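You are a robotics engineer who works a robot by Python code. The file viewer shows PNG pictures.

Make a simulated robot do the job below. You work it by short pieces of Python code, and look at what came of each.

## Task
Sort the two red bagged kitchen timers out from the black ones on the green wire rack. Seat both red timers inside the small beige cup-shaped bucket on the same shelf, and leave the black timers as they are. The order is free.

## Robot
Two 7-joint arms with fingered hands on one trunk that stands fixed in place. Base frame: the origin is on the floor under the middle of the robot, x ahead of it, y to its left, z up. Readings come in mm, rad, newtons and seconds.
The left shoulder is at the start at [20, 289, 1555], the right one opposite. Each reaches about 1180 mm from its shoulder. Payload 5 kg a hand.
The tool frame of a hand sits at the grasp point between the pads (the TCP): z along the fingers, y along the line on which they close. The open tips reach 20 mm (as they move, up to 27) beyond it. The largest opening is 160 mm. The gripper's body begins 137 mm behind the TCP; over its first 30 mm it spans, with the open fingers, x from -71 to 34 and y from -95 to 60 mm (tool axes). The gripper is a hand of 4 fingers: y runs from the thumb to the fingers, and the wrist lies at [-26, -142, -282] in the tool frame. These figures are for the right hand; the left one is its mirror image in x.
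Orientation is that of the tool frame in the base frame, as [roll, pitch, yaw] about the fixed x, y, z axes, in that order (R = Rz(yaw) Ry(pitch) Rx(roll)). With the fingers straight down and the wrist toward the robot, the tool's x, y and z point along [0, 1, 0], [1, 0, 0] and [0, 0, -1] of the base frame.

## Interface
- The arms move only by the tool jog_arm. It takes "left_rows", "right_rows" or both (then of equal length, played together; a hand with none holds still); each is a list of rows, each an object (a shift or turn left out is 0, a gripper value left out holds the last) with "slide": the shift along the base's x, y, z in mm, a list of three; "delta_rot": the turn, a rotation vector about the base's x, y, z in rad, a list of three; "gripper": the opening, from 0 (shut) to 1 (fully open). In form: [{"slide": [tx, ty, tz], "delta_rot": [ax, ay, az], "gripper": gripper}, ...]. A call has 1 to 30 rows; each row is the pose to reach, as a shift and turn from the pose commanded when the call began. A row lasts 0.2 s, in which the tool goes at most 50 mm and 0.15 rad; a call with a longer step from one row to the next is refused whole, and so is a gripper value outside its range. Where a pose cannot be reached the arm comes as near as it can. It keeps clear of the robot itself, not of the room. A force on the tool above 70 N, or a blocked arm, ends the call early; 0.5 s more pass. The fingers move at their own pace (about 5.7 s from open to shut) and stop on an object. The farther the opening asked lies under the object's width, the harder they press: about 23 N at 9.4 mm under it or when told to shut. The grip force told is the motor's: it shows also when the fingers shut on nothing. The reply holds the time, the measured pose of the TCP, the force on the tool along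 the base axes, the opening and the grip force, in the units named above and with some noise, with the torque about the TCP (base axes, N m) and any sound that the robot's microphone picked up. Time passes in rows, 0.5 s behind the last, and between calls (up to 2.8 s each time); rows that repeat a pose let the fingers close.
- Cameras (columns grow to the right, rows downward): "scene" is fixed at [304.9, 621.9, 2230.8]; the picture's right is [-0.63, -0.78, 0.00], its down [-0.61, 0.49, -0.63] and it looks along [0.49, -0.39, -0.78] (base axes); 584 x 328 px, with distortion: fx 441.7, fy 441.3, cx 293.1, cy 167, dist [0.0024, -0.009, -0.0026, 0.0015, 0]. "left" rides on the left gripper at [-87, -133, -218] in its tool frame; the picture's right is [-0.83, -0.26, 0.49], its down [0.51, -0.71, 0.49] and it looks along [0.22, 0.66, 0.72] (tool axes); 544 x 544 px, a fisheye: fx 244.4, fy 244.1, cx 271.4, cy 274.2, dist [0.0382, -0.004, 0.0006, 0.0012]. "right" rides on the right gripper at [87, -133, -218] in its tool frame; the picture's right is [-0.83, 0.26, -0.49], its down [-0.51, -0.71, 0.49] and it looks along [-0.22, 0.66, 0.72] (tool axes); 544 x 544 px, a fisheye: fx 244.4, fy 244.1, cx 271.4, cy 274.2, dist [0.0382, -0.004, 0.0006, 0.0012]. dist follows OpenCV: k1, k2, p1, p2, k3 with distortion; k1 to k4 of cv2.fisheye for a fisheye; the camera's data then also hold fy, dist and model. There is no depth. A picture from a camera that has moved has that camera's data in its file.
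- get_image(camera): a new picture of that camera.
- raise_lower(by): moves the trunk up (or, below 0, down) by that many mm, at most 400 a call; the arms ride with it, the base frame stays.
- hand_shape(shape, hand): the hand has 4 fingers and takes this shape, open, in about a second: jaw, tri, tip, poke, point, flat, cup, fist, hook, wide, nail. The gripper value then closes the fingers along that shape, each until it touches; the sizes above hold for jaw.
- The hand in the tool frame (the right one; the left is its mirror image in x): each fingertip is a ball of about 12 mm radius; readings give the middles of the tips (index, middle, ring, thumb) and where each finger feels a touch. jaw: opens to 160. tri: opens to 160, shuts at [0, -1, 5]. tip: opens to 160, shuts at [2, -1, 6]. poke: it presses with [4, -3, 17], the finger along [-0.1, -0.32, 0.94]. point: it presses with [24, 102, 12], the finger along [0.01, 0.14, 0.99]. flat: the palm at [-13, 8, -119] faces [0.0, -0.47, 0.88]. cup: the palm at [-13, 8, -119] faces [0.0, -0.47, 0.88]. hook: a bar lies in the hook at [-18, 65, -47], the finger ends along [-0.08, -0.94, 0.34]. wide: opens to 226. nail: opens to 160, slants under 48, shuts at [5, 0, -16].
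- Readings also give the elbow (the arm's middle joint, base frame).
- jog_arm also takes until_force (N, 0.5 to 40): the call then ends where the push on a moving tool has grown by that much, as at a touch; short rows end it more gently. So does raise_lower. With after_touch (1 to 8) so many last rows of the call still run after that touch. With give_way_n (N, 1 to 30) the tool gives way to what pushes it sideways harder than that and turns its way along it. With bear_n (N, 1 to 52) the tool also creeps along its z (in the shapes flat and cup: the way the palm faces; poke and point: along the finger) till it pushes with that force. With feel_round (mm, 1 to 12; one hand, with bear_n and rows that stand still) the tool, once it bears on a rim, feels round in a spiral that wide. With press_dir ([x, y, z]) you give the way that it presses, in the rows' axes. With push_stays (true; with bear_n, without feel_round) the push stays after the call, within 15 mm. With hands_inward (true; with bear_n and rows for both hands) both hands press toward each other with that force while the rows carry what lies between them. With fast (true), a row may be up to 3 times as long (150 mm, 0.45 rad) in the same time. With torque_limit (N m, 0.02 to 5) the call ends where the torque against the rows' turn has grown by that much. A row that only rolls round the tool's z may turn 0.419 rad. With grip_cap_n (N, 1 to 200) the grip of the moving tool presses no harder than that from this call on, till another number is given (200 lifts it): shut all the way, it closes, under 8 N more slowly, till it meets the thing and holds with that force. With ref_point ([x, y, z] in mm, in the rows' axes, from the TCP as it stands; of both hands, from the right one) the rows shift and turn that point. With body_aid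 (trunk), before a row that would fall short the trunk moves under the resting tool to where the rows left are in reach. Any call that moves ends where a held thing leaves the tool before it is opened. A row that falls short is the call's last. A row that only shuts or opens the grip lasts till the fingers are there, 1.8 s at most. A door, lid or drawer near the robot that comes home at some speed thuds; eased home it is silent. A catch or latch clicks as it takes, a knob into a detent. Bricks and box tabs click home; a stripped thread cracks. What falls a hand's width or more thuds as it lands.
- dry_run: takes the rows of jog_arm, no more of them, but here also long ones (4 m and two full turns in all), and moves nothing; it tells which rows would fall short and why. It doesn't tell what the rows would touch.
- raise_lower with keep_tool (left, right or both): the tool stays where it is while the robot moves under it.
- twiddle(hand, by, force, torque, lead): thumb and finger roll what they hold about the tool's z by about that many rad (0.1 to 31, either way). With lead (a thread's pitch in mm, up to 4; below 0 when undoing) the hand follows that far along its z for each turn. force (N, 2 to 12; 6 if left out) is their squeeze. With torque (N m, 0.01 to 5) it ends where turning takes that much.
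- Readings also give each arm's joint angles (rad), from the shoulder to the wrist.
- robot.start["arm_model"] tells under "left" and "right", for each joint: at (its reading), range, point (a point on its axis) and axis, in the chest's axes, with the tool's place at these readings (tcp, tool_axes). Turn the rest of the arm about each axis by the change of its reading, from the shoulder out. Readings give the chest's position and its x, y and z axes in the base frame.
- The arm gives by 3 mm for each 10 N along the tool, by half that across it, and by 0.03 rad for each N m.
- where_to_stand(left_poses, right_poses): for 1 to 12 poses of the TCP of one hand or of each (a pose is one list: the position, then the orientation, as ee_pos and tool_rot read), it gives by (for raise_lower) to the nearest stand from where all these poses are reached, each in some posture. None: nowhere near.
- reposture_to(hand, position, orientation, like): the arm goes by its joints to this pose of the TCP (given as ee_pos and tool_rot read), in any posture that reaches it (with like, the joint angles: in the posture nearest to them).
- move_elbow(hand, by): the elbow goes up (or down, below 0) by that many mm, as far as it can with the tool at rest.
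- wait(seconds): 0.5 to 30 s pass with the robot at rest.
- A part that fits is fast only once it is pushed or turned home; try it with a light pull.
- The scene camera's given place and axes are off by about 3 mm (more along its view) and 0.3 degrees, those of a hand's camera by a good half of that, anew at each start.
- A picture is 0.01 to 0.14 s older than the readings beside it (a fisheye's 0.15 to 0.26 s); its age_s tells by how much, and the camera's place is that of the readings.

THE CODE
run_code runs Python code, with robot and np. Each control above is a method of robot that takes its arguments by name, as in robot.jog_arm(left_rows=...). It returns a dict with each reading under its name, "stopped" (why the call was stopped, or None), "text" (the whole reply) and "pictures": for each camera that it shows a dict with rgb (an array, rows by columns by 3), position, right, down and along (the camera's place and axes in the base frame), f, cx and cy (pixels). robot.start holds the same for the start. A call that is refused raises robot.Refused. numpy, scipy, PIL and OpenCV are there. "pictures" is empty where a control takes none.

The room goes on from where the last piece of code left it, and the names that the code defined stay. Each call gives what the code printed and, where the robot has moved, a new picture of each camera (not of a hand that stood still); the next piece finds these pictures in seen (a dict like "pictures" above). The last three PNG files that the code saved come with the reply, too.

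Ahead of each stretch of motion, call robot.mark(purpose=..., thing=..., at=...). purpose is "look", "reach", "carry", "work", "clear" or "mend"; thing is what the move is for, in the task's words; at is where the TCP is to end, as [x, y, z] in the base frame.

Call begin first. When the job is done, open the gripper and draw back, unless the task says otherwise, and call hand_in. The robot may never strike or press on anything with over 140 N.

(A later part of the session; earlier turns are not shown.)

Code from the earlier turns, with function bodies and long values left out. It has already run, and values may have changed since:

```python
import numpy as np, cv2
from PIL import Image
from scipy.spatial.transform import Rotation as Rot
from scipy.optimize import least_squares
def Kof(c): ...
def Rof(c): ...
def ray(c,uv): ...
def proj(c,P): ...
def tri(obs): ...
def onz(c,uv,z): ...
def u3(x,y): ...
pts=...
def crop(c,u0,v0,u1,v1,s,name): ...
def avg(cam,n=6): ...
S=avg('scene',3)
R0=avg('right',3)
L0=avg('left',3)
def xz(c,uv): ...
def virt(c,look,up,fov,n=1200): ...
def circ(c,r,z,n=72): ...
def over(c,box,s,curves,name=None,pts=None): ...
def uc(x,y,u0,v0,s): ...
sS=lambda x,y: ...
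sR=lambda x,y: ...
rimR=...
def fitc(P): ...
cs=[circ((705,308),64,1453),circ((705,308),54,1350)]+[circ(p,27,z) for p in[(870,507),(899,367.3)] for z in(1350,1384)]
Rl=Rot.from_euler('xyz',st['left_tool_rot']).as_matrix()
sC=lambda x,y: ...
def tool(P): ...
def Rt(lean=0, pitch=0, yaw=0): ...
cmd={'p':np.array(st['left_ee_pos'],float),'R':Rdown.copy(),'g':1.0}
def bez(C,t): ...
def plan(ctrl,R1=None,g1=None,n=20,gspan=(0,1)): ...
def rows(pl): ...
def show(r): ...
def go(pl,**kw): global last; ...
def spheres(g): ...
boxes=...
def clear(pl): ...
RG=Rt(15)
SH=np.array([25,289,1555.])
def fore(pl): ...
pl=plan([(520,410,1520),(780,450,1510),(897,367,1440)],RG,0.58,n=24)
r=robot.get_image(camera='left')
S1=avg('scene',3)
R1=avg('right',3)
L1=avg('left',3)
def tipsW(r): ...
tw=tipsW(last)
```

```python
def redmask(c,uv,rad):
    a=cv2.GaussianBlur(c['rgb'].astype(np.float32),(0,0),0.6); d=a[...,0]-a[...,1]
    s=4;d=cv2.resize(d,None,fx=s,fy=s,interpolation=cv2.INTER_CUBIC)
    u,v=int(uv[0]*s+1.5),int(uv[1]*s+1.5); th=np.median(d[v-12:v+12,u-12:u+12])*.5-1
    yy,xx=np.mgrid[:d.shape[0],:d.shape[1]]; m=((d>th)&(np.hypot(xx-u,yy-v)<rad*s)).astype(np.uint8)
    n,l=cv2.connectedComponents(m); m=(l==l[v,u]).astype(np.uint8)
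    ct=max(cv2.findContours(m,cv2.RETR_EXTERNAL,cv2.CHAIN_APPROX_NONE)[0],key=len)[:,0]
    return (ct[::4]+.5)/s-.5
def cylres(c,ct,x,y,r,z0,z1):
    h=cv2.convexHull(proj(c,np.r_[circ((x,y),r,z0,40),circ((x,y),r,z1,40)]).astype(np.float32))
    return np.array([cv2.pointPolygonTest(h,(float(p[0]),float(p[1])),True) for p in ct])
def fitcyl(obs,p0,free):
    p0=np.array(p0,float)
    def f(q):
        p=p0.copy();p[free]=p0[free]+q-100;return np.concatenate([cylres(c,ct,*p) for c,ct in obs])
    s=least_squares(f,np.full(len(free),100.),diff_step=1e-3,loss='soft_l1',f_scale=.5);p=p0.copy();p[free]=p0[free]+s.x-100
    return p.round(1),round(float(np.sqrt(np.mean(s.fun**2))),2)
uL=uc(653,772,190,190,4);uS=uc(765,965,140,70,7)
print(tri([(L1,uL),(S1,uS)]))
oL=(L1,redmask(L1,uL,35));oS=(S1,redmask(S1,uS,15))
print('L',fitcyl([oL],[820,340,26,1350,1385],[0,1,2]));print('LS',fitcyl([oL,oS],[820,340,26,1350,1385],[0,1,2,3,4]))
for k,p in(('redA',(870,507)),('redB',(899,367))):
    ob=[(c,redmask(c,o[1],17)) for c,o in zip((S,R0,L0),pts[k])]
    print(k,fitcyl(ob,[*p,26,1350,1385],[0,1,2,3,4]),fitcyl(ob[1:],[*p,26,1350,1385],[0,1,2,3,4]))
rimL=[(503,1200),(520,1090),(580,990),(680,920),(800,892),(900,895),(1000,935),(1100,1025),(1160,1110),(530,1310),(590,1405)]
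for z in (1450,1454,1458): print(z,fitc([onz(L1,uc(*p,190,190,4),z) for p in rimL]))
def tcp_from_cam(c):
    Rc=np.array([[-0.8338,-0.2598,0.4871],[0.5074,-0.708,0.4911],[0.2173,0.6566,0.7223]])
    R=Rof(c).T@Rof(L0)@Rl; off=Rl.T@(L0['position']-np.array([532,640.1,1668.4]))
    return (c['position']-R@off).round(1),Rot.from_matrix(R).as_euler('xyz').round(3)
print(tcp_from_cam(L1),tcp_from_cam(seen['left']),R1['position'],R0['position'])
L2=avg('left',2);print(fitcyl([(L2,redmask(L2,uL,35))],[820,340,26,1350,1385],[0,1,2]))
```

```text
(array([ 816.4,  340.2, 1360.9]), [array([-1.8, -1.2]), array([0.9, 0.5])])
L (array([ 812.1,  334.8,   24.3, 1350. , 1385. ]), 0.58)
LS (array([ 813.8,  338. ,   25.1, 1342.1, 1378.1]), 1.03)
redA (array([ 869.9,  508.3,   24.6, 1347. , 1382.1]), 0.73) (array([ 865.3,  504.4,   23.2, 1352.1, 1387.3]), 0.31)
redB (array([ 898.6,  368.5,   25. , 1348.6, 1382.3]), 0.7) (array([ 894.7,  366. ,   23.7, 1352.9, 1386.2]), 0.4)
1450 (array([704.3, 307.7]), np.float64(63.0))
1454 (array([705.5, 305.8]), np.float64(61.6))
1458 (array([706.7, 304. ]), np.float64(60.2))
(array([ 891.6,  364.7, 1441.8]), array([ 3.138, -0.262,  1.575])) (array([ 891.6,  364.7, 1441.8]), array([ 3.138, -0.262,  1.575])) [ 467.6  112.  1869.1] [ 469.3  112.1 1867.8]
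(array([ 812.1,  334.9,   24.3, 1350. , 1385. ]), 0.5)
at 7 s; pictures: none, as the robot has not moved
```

```python
def pose_cam(c):
    p,e=tcp_from_cam(c);return p,Rot.from_euler('xyz',e).as_matrix()
def ontoolx(c,uv,x,pose):
    p,R=pose;o=R.T@(c['position']-p);d=R.T@ray(c,uv);return (o+d*(x-o[0])/d[0]).round(1)
po=pose_cam(L1)
print('L thumb MCP',ontoolx(L1,uc(318,675,190,190,4),-27,po),'IP',ontoolx(L1,uc(410,738,190,190,4),-18,po))
for n,uv,x in(('MCP',(633,665),11),('IP',(622,793),12),('tip',(632,852),0),('ringPIP',(296,578),70),('ringDIP',(393,638),62)): print('S',n,ontoolx(S1,uc(uv[0]+22,uv[1]-8,140,70,7),x,po))
print('index outer',[ontoolx(L1,uc(*uv,190,190,4),x,po) for uv,x in(((325,385),-8),((270,290),-12),((203,190),-20),((125,100),-30))])
# from now on plan in measured coordinates: moves are relative
cmd['p']=po[0].copy()
def spheres(g):
    h=g*80+12
    return [((0,h,5),13),((0,-h,5),13),((-11,72,-55),16),((-8,-55,-80),22),((20,45,-45),16),((55,45,-52),17),((62,48,-103),20),((-18,48,-108),21),((20,50,-103),20),
      ((50,0,-140),30),((-10,0,-140),30),((45,-50,-175),35),((-5,-50,-160),35),((26,-90,-215),58),((26,-142,-282),55),((-87,-133,-218),32),((-3,-h-8,-28),17),((-10,-48,-110),26),((20,5,-50),15),((48,5,-62),15)]
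def clear(pl):
    best={}
    for i,(p,R,g) in enumerate(pl):
        for j,(c,r) in enumerate(spheres(cmd['g'] if g is None else g)):
            q=p+R@np.array(c,float)
            ds={k:np.linalg.norm(np.maximum(0,np.maximum(np.array(a)-q,q-np.array(b))))-r for k,(a,b) in boxes.items()}
            ds['bucket']=np.hypot(np.hypot(q[0]-705,q[1]-307)-np.interp(q[2],[1350,1453],[55,63]),max(0,q[2]-1454))-r
            for k,t in timers.items(): ds[k]=np.hypot(max(0,np.hypot(q[0]-t[0],q[1]-t[1])-25),max(0,q[2]-1385))-r
            for k,d in ds.items():
                if k not in best or d<best[k][0]: best[k]=(round(float(d),1),i,j)
    return best
timers={'A':(867,506),'B':(812,335.5)}
for yaw in(-50,-58,-65):
    RB=Rt(0,0,yaw)
    pl=plan([(850,350,1450),(812,335.5,1455),(812,335.5,1415)],RB,0.55,n=14)
    print(yaw,clear(pl));print('  ',clear([(np.array([812,335.5,1379]),RB,.55)]))
    print(robot.dry_run(left_rows=rows(pl+[(np.array(p,float),RB,None) for p in[(812,335.5,1379),(812,335.5,1510),(705,307,1510),(705,307,1420)]]))['text'])
```

```text
L thumb MCP [-27.  -73.2 -89.1] IP [-18.  -70.6 -34.8]
S MCP [ 11.  -56.9 -78.9]
S IP [ 12.  -62.2 -30.4]
S tip [  0.  -57.4   6. ]
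S ringPIP [ 70.   34.4 -64.4]
S ringDIP [ 62.   -7.3 -70.4]
index outer [array([-8. , 67.6, 20. ]), array([-12. ,  85. , -13.1]), array([-20. ,  81.9, -62.3]), array([ -30. ,   54.6, -115.2])]
-50 {'iron': (63.0, 13, 14), 'carton': (108.5, 0, 15), 'liner': (102.1, 0, 15), 'upper': (120.7, 6, 14), 'rhand': (132.0, 0, 15), 'rcam': (263.4, 6, 15), 'bucket': (12.5, 9, 16), 'A': (117.1, 0, 1), 'B': (26.8, 13, 0)}
   {'iron': (63.0, 0, 14), 'carton': (164.3, 0, 2), 'liner': (195.2, 0, 7), 'upper': (194.0, 0, 14), 'rhand': (264.1, 0, 7), 'rcam': (339.6, 0, 15), 'bucket': (8.1, 0, 3), 'A': (116.8, 0, 19), 'B': (18.0, 0, 0)}
every row is in reach
left fingertips at the last pose, as now bent (base frame): [[745.0, 263.0, 1415.0], [716.0, 323.0, 1495.0], [735.0, 345.0, 1508.0], [669.0, 354.0, 1416.0]]
-58 {'iron': (54.3, 13, 14), 'carton': (108.7, 0, 15), 'liner': (102.4, 0, 15), 'upper': (120.1, 6, 14), 'rhand': (132.2, 0, 15), 'rcam': (267.5, 6, 15), 'bucket': (19.4, 9, 16), 'A': (113.8, 13, 1), 'B': (26.8, 13, 0)}
   {'iron': (54.3, 0, 14), 'carton': (159.6, 0, 2), 'liner': (193.5, 0, 7), 'upper': (194.0, 0, 14), 'rhand': (260.0, 0, 7), 'rcam': (356.5, 0, 15), 'bucket': (15.7, 0, 3), 'A': (109.1, 0, 16), 'B': (18.0, 0, 0)}
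every row is in reach
left fingertips at the last pose, as now bent (base frame): [[738.0, 259.0, 1415.0], [718.0, 321.0, 1495.0], [740.0, 341.0, 1508.0], [676.0, 359.0, 1416.0]]
-65 {'iron': (48.8, 13, 14), 'carton': (108.9, 0, 15), 'liner': (102.6, 0, 15), 'upper': (119.5, 6, 14), 'rhand': (132.4, 0, 15), 'rcam': (268.8, 0, 14), 'bucket': (25.5, 9, 16), 'A': (107.9, 13, 1), 'B': (26.8, 13, 0)}
   {'iron': (48.8, 0, 14), 'carton': (156.6, 0, 2), 'liner': (192.7, 0, 7), 'upper': (194.0, 0, 14), 'rhand': (257.1, 0, 7), 'rcam': (372.0, 0, 15), 'bucket': (22.4, 0, 3), 'A': (101.9, 0, 16), 'B': (18.0, 0, 1)}
every row is in reach
left fingertips at the last pose, as now bent (base frame): [[732.0, 255.0, 1415.0], [719.0, 320.0, 1495.0], [744.0, 337.0, 1508.0], [682.0, 362.0, 1416.0]]
at 7 s; pictures: scene
```

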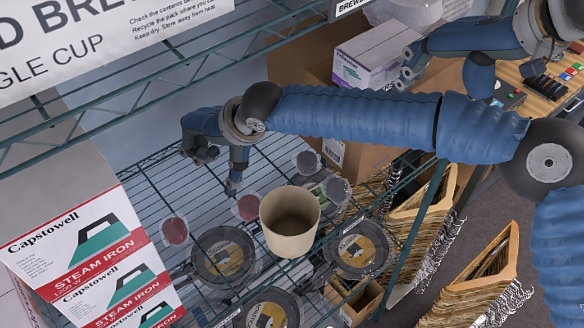

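```python
RB=Rt(0,0,-65)
pl=plan([(860,355,1446),(822,340,1445),(812,335.5,1415)],RB,0.55,n=14)
print(clear(pl))
robot.mark(purpose='reach',thing='red bagged kitchen timer (first)',at=[812,335.5,1379])
r=go(pl)
S2=avg('scene',3);R2=avg('right',3);L2=avg('left',3)
po=pose_cam(L2);print(tcp_from_cam(L2))
def tipsP(po): return np.array(last['left_fingertips'])@po[1].T+po[0]
tw=tipsP(po)
cs=[circ((705,307),63,1453),circ((705,307),54,1350)]+[circ(p,24.5,z) for p in timers.values() for z in(1350,1385)]
over(L2,(190,190,544,544),4,cs,'a.png',tw);over(S2,(110,70,340,270),6,cs,'b.png',tw);over(R2,(0,60,300,360),4,cs,'c.png',tw);
```

```text
{'iron': (48.8, 13, 14), 'carton': (109.0, 0, 15), 'liner': (102.7, 0, 15), 'upper': (124.3, 5, 14), 'rhand': (132.5, 0, 15), 'rcam': (269.0, 0, 14), 'bucket': (29.8, 9, 16), 'A': (107.9, 13, 1), 'B': (26.8, 13, 0)}
time: 11.0
left_ee_pos: [814.7, 336.9, 1416.2]
left_tool_rot: [3.139, -0.001, 0.436]
left_wrist_force: [-0.7, 1.3, 0.4]
left_torque: [0.02, 0.01, 0.02]
left_finger_gap: 86.9
left_finger_force: 0.0
left_shape: tip
left_fingertips: [[0.8, 56.3, 5.3], [16.2, -5.7, -73.4], [45.0, -12.2, -85.9], [-0.4, -58.0, 5.3]]
left_joint angles: [2.269, 0.154, -0.22, 1.035, -2.37, 1.201, 1.466]
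left_elbow: [376.4, 365.3, 1812.2]
left joints allow a turn about the tool's z of: [0.349, -1.571]
trunk travel left (down, up): [-557.0, 133.0]
chest position: [12.2, 2.9, 1554.8]
stopped None
(array([ 813.7,  337. , 1415.8]), array([ 3.136e+00, -1.000e-03,  4.340e-01]))
at 11 s; pictures: scene, left, a.png, b.png, c.png
```

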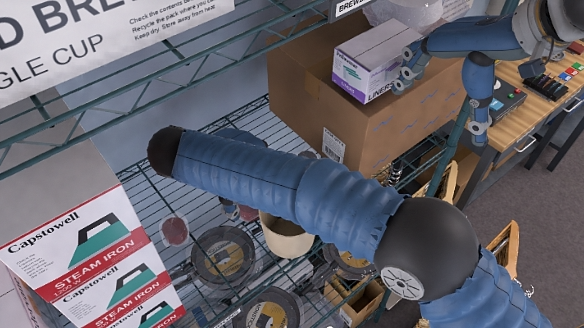

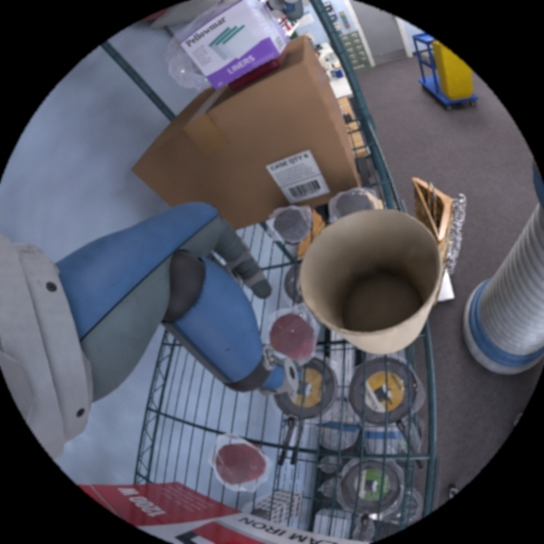

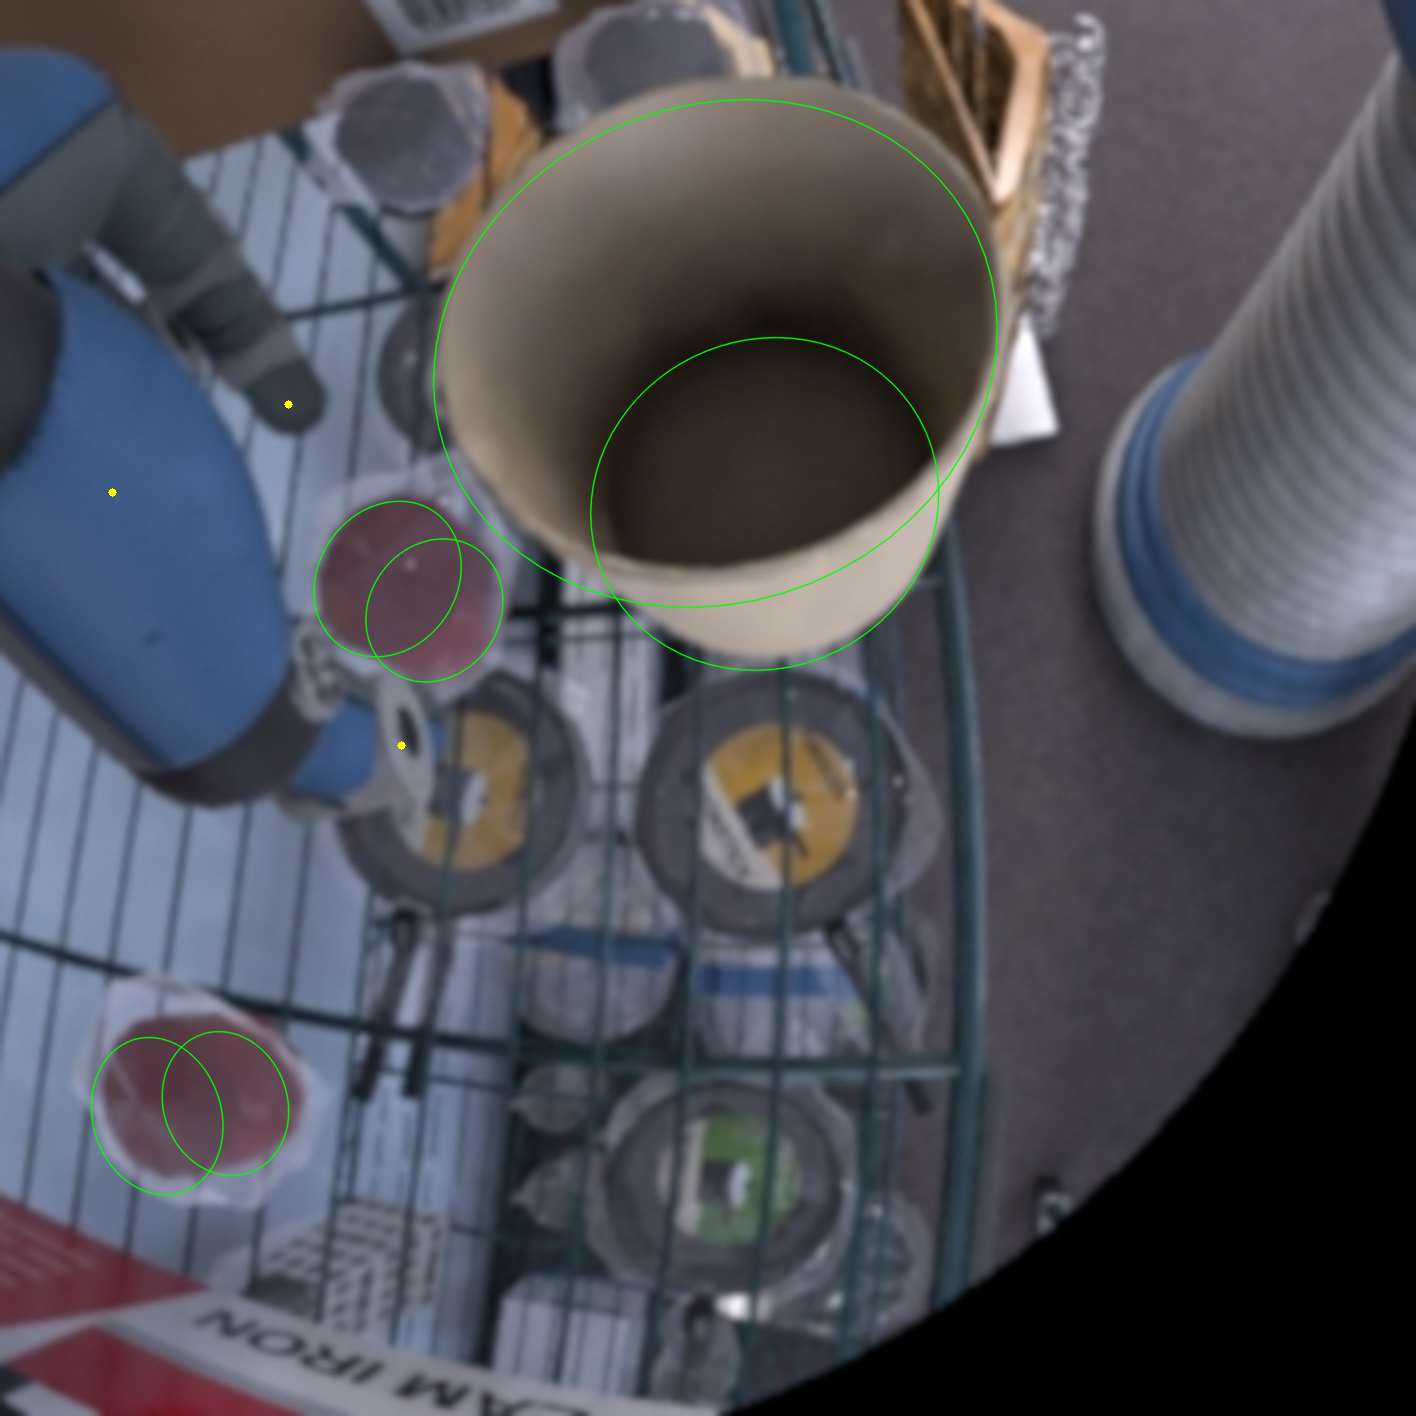

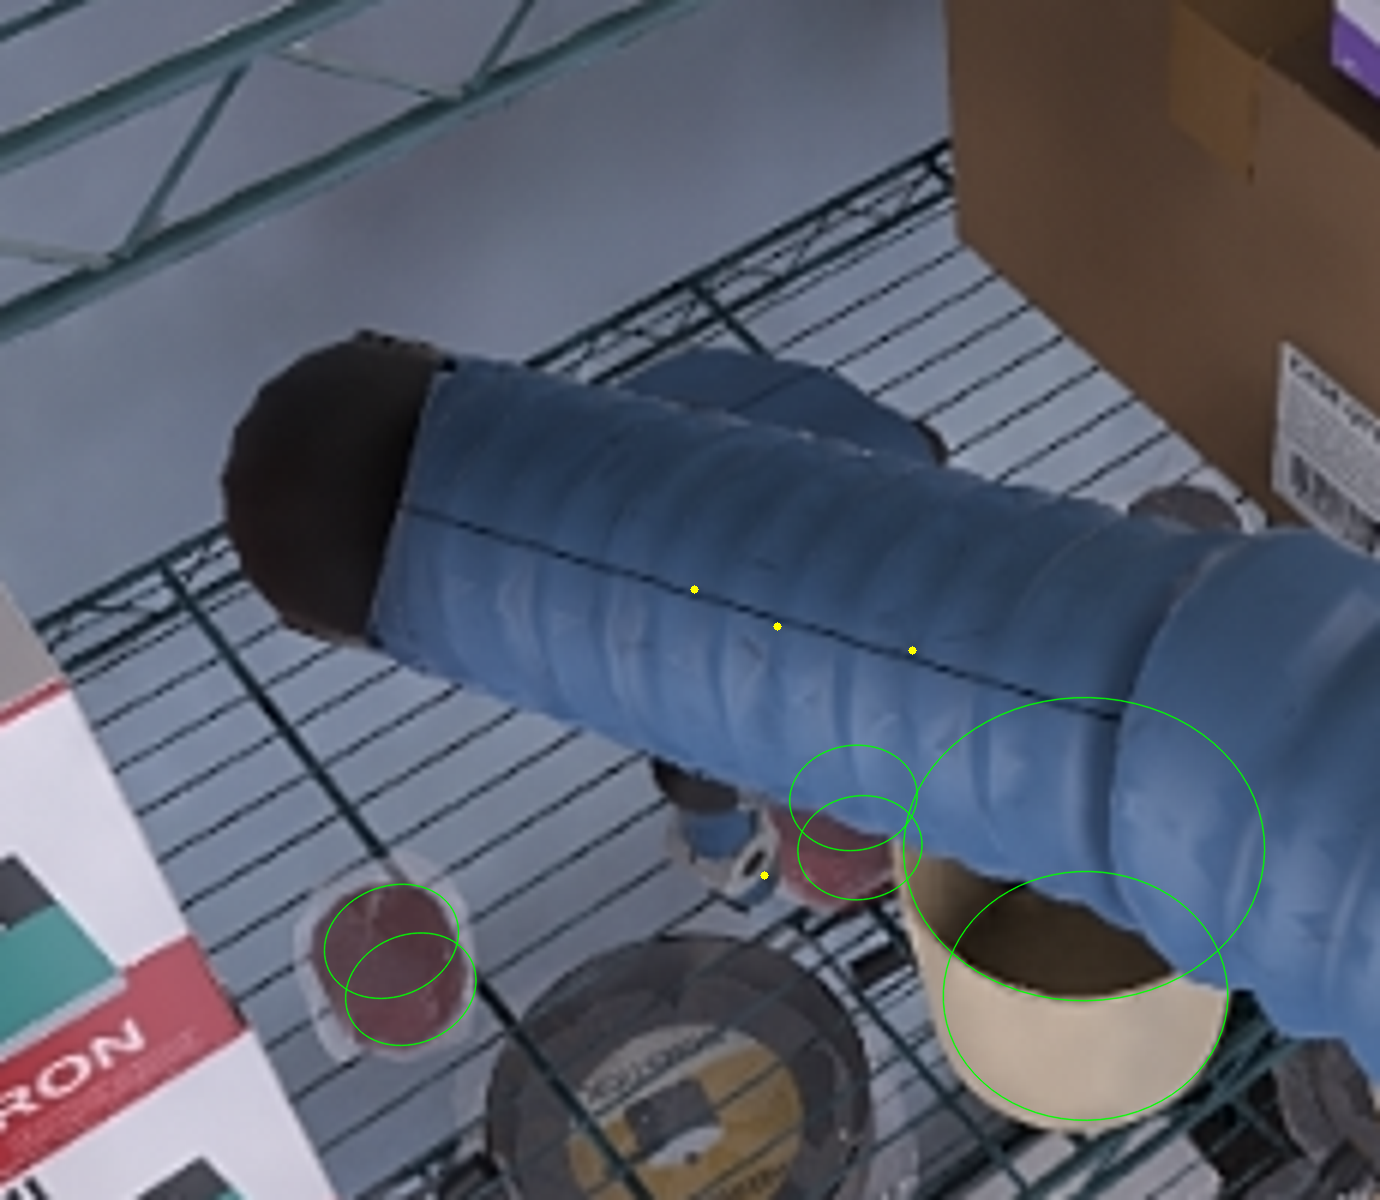

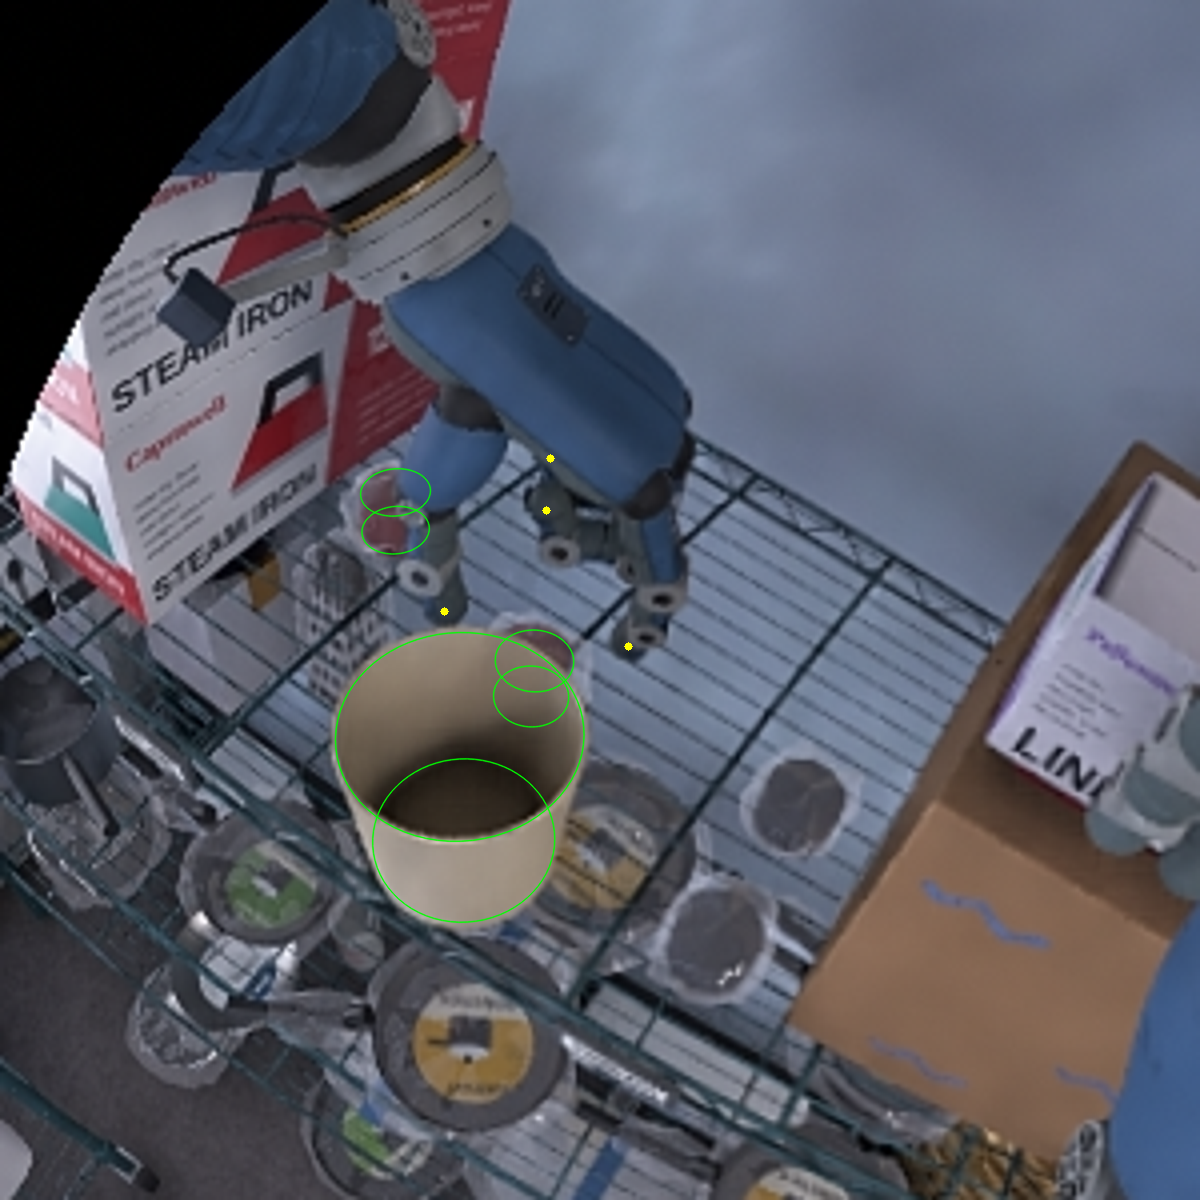

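```python
oL2=(L2,redmask(L2,uc(408,590,190,190,4),32))
print('B L2',fitcyl([oL2],[812,335,25,1350,1385],[0,1,2]));print('B L1+L2',fitcyl([oL,oL2],[812,335,25,1350,1385],[0,1,2,3,4]))
print('B L1+L2+S',fitcyl([oL,oL2,oS],[812,335,25,1350,1385],[0,1,2,3,4]))
oA2=(L2,redmask(L2,uc(200,1095,190,190,4),32));print('A',fitcyl([oA2],[867,506,25,1350,1385],[0,1,2]))
rimL2=[(440,340),(470,230),(550,140),(650,90),(770,75),(880,100),(960,170),(1003,280),(985,400),(930,490),(840,550),(720,578),(600,562),(510,510),(455,430)]
for z in (1450,1454,1458,1462): print(z,fitc([onz(L1,uc(*p,190,190,4),z) for p in rimL]),fitc([onz(L2,uc(*p,190,190,4),z) for p in rimL2]),fitc([onz(R0,sR(*p),z) for p in rimR]))
for i in range(3): print(tcp_from_cam(robot.get_image(camera='left')['pictures']['left']))
# side view of the hand, rectified on the plane of its index side
def side(c,po,x,name,s=5):
    yy,zz=np.meshgrid(np.arange(-130,130,1/s),np.arange(-170,70,1/s))
    P=np.c_[np.full(yy.size,x),yy.ravel(),zz.ravel()]@po[1].T+po[0];q=proj(c,P).reshape(*yy.shape,2).astype(np.float32)
    im=cv2.remap(c['rgb'],q[...,0],q[...,1],cv2.INTER_CUBIC);im=np.clip(im*1.4,0,255).astype(np.uint8)
    for y in range(-120,130,20): cv2.line(im,((y+130)*s,0),((y+130)*s,im.shape[0]),(255,255,0),1);cv2.putText(im,str(y),((y+130)*s+2,14),0,.5,(255,255,255))
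    for z in range(-160,70,20): cv2.line(im,(0,(z+170)*s),(im.shape[1],(z+170)*s),(255,255,0),1);cv2.putText(im,str(z),(2,(z+170)*s-2),0,.5,(255,255,255))
    Image.fromarray(im).save(name)
side(R2,po,-4,'a.png')
```

```text
B L2 (array([ 810.4,  334.5,   24.4, 1350. , 1385. ]), 1.09)
B L1+L2 (array([ 811.7,  334.6,   24.2, 1349.3, 1385.2]), 0.89)
B L1+L2+S (array([ 812. ,  334.9,   24.2, 1348.3, 1384.7]), 1.42)
A (array([ 862.7,  498.8,   24. , 1350. , 1385. ]), 0.68)
1450 (array([704.3, 307.7]), np.float64(63.0)) (array([703.1, 298. ]), np.float64(65.7)) (array([707.6, 308.7]), np.float64(65.0))
1454 (array([705.5, 305.8]), np.float64(61.6)) (array([702.6, 300.7]), np.float64(64.3)) (array([705.3, 306.8]), np.float64(64.4))
1458 (array([706.7, 304. ]), np.float64(60.2)) (array([702.1, 303.4]), np.float64(62.9)) (array([703. , 304.9]), np.float64(63.7))
1462 (array([708. , 302.1]), np.float64(58.8)) (array([701.6, 306. ]), np.float64(61.4)) (array([700.7, 303. ]), np.float64(63.1))
(array([ 813.7,  337. , 1415.8]), array([ 3.136e+00, -1.000e-03,  4.340e-01]))
(array([ 813.7,  337. , 1415.8]), array([ 3.136e+00, -1.000e-03,  4.340e-01]))
(array([ 813.7,  337. , 1415.8]), array([ 3.136e+00, -1.000e-03,  4.340e-01]))
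at 11 s; pictures: a.png
```

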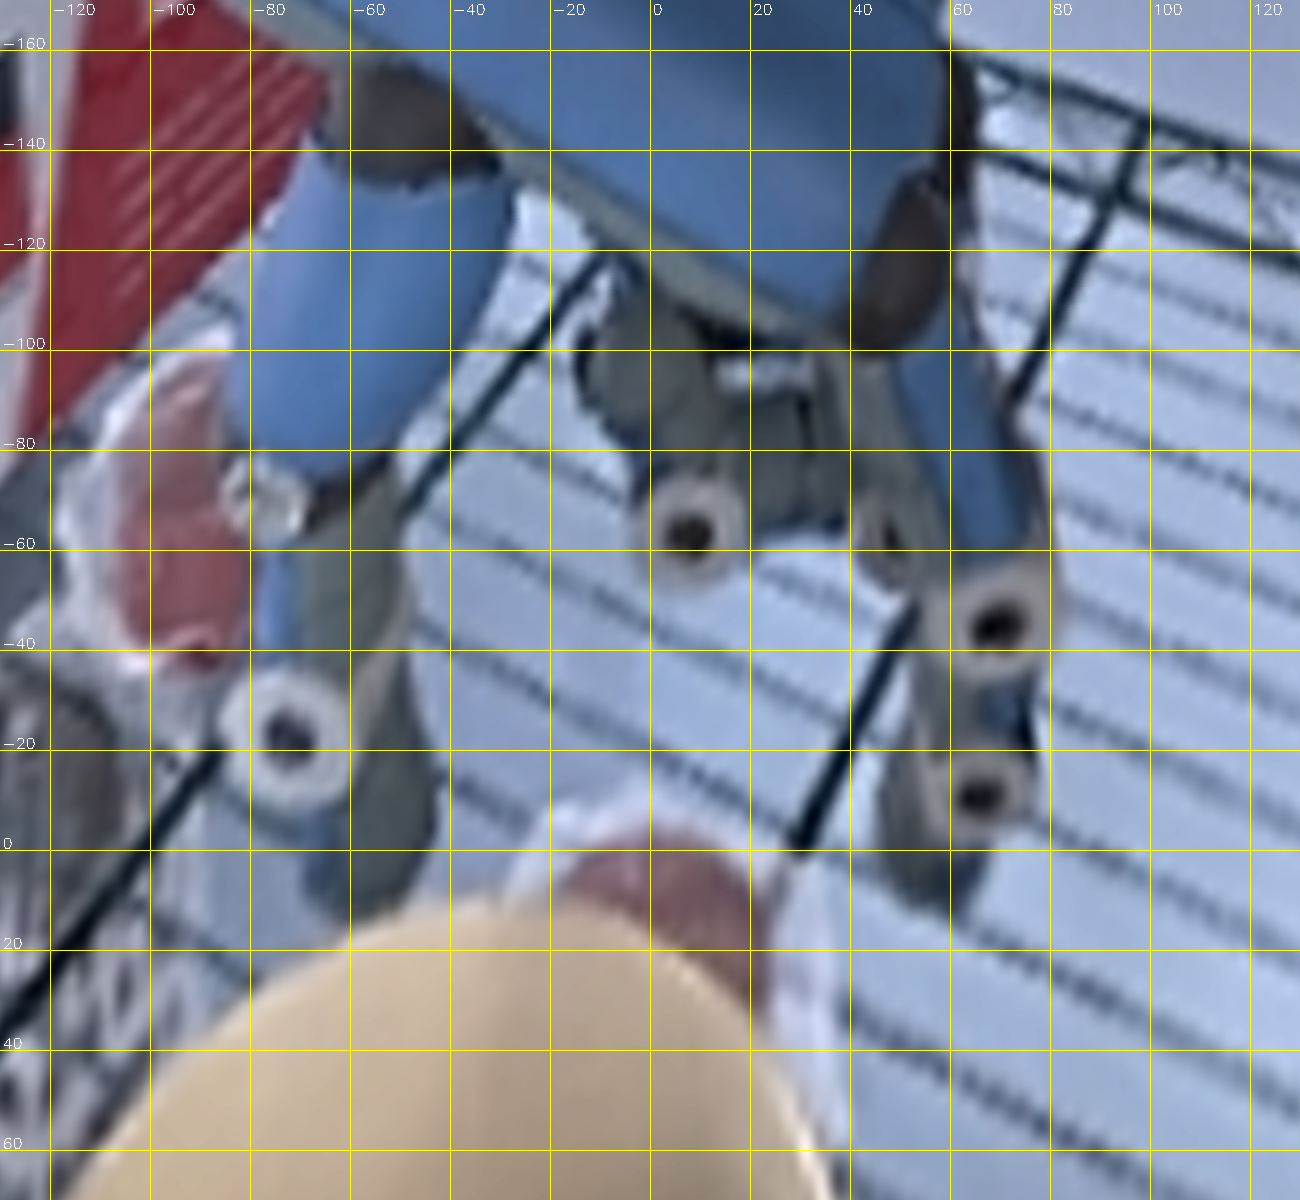

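```python
cmd['p']=np.array([814.1,337,1416.])
pl=plan([(811.7,335,1405),(811.7,335,1379)],None,0.48,n=6)
pl+=[(pl[-1][0],pl[-1][1],0.2)]
r=go(pl,grip_cap_n=10)
L3=avg('left',2);po=pose_cam(L3);over(L3,(190,220,390,420),6,cs,'a.png',tipsP(po));
```

```text
time: 13.1
left_ee_pos: [813.0, 332.8, 1384.9]
left_tool_rot: [3.139, -0.003, 0.436]
left_wrist_force: [-0.8, -0.7, 8.8]
left_torque: [0.06, 0.05, 0.0]
left_finger_gap: 81.6
left_finger_force: 10.2
left_shape: tip
left_fingertips: [[-0.1, 53.5, 5.9], [16.2, -5.7, -87.8], [44.9, -8.8, -99.7], [0.4, -56.2, 3.8]]
left_touch: [[-1.6, 44.2, 8.1], -, -, [-0.5, -45.9, 8.0]]
left_joint angles: [2.246, 0.162, -0.199, 1.073, -2.367, 1.147, 1.429]
left_elbow: [386.3, 367.9, 1806.8]
left joints allow a turn about the tool's z of: [0.524, -1.396]
trunk travel left (down, up): [-557.0, 133.0]
chest position: [11.5, 2.3, 1554.7]
stopped None
at 13 s; pictures: scene, left, a.png
```

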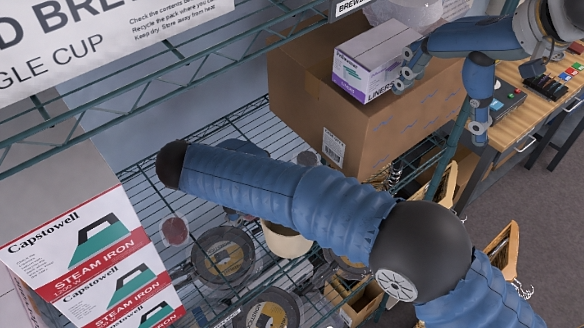

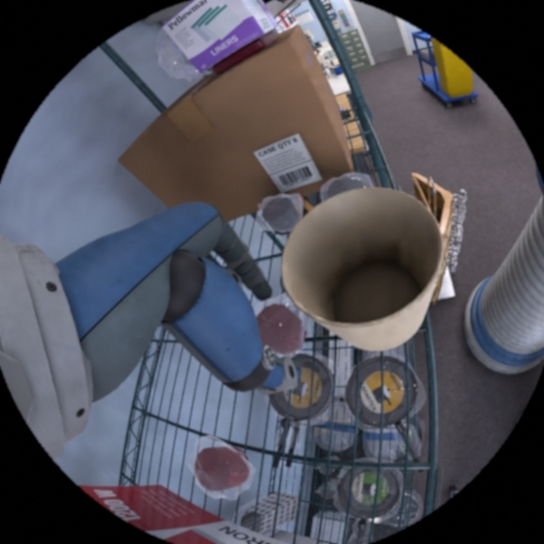

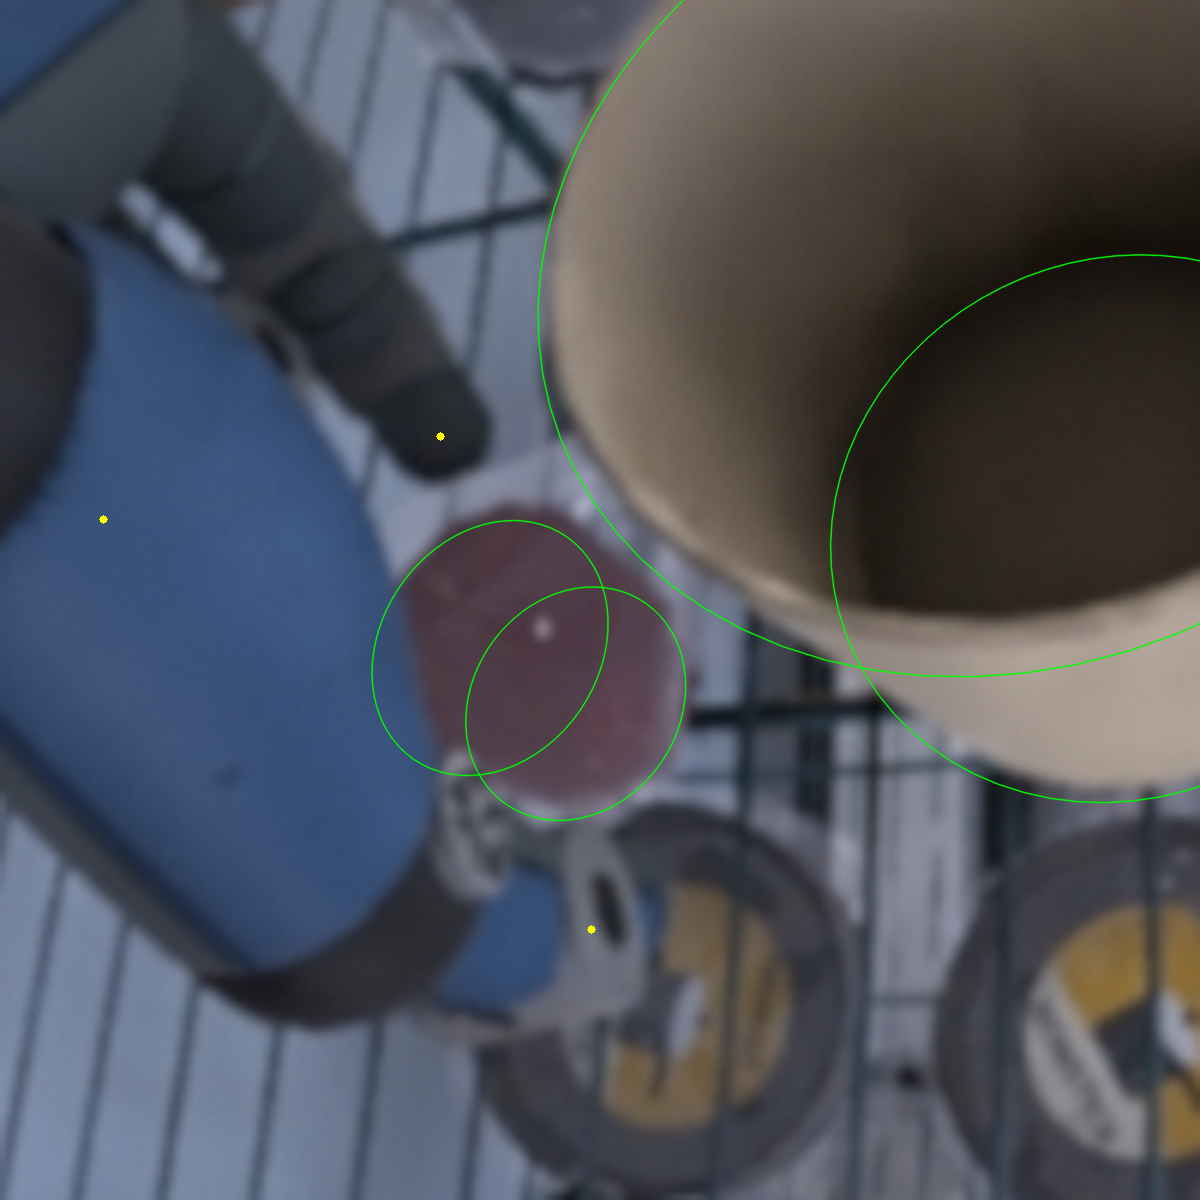

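```python
def ortho(c,ctr,z,half=70,s=4,gain=1.5):
    a=np.arange(-half,half,1/s);yy,xx=np.meshgrid(-a,-a)   # up=+x, right=-y
    P=np.c_[ctr[0]+xx.ravel(),ctr[1]+yy.ravel(),np.full(xx.size,z)];q=proj(c,P).reshape(*xx.shape,2).astype(np.float32)
    im=cv2.remap(c['rgb'],q[...,0],q[...,1],cv2.INTER_CUBIC);im=np.clip((im-25.)*gain,0,255).astype(np.uint8)
    for t in range(-60,61,10):
        for p in((t,0),(0,t)): cv2.circle(im,(int((p[0]+half)*s),int((p[1]+half)*s)),1,(255,255,0),-1)
    return im
B=(811.5,335);A=(865,503)
row1=[ortho(L1,B,1372),ortho(L2,B,1372),ortho(L3,B,1372)]
row2=[ortho(S1,(811.5,342),1372),ortho(S,(897,369),1372),ortho(R0,(893,365),1372)]
Image.fromarray(np.vstack([np.hstack(row1),np.hstack(row2)])).save('a.png')
row1=[ortho(L2,(861,498),1372),ortho(L3,(861,498),1372),ortho(S,(868,509),1372)]
row2=[ortho(R0,(864,503),1372),ortho(L1,(833,150),1372),ortho(L2,(833,150),1372)]
Image.fromarray(np.vstack([np.hstack(row1),np.hstack(row2)])).save('b.png')
```

```text
at 13 s; pictures: a.png, b.png
```

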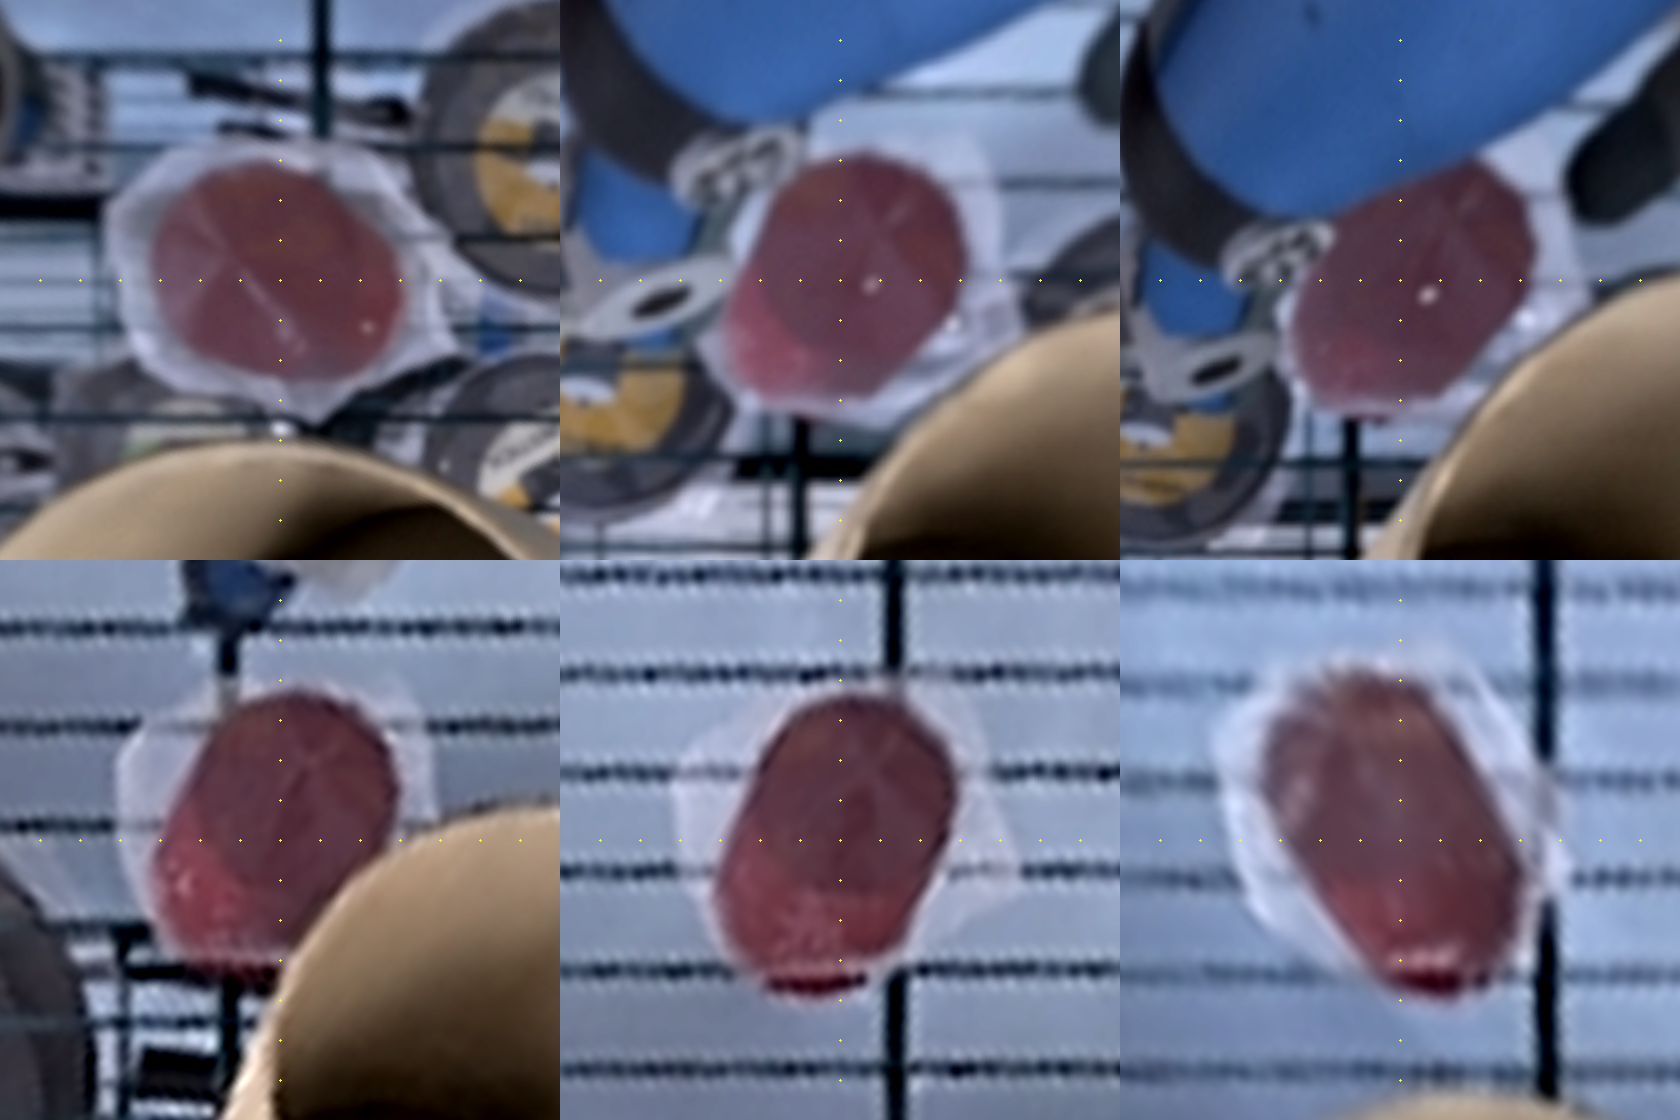

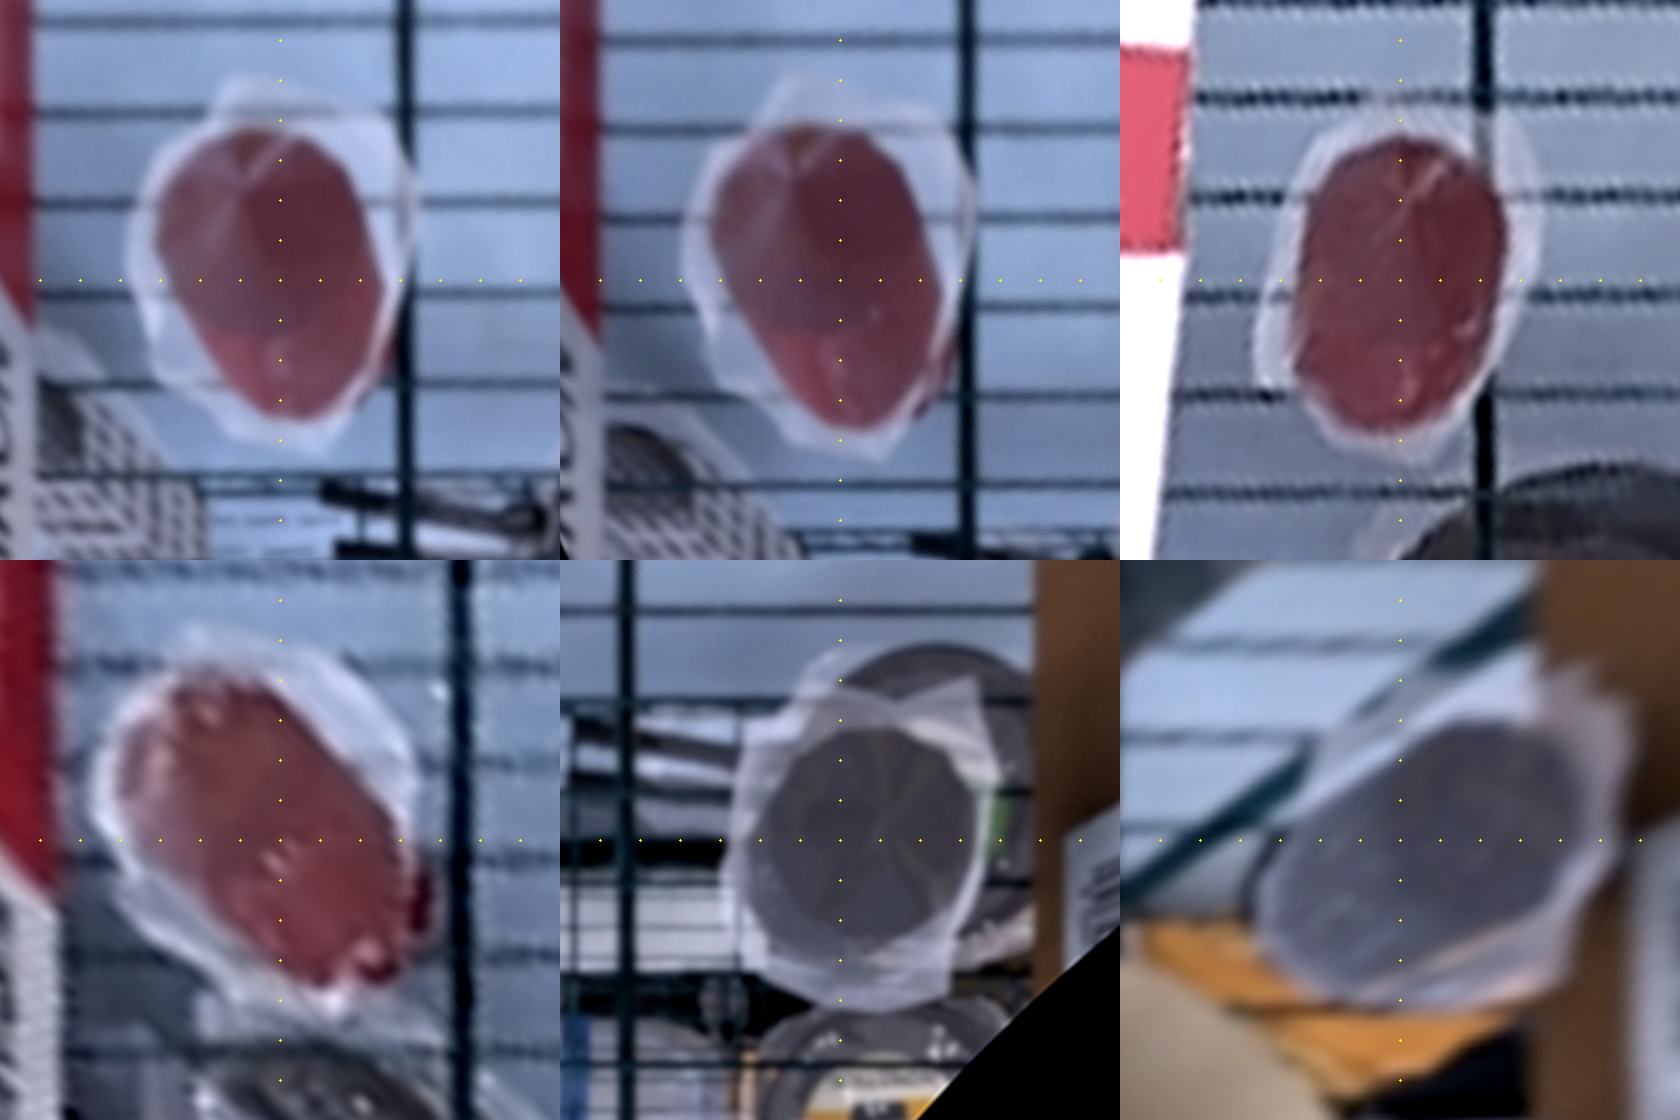

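```python
timers.pop('B')
pl=plan([(813,336,1480),(818,338,1540),(790,330,1522),(703,304,1508)],None,None,n=16)
print(clear(pl),fore(pl))
print([(int(np.hypot(p[0]-703,p[1]-304)-64-36),int(p[2]-36-1457)) for p,_,_ in pl])
robot.mark(purpose='carry',thing='red bagged kitchen timer (first) into the beige bucket',at=[703,304,1474])
r=go(pl)
S4=avg('scene',2);R4=avg('right',2);L4=avg('left',2)
po=pose_cam(L4);print(tcp_from_cam(L4));tw=tipsP(po)
cs=[circ((703,304),63,1457),circ((703,304),54,1350)]
over(L4,(190,220,440,470),5,cs,'a.png',tw);over(R4,(40,150,200,310),8,cs,'b.png',tw);
```

```text
{'iron': (48.6, 5, 14), 'carton': (125.1, 15, 2), 'liner': (127.2, 15, 2), 'upper': (53.9, 9, 14), 'rhand': (165.0, 15, 2), 'rcam': (242.7, 15, 15), 'bucket': (22.3, 0, 3), 'A': (117.9, 0, 16)} 17.9
[(13, -111), (13, -103), (13, -91), (13, -76), (13, -58), (13, -38), (12, -16), (8, 4), (-4, 22), (-25, 26), (-45, 24), (-63, 21), (-78, 18), (-89, 16), (-97, 15), (-100, 15)]
time: 16.9
left_ee_pos: [705.0, 301.5, 1506.4]
left_tool_rot: [3.14, 0.003, 0.437]
left_wrist_force: [-0.1, 0.7, -0.6]
left_torque: [-0.04, 0.07, -0.01]
left_finger_gap: 81.2
left_finger_force: 9.8
left_shape: tip
left_fingertips: [[0.2, 52.3, 5.9], [16.5, -3.2, -91.7], [44.5, -7.4, -102.9], [-0.3, -56.4, 4.5]]
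left_touch: [[-1.2, 43.2, 7.6], -, -, [-1.2, -46.0, 9.9]]
left_joint angles: [2.608, 0.091, -0.237, 1.426, -2.386, 1.161, 1.45]
left_elbow: [277.8, 336.0, 1920.2]
left joints allow a turn about the tool's z of: [1.222, -1.396]
trunk travel left (down, up): [-557.0, 133.0]
chest position: [11.5, 2.6, 1555.2]
stopped None
(array([ 703.1,  303.7, 1505.7]), array([3.138, 0.006, 0.437]))
at 17 s; pictures: scene, left, a.png, b.png
```

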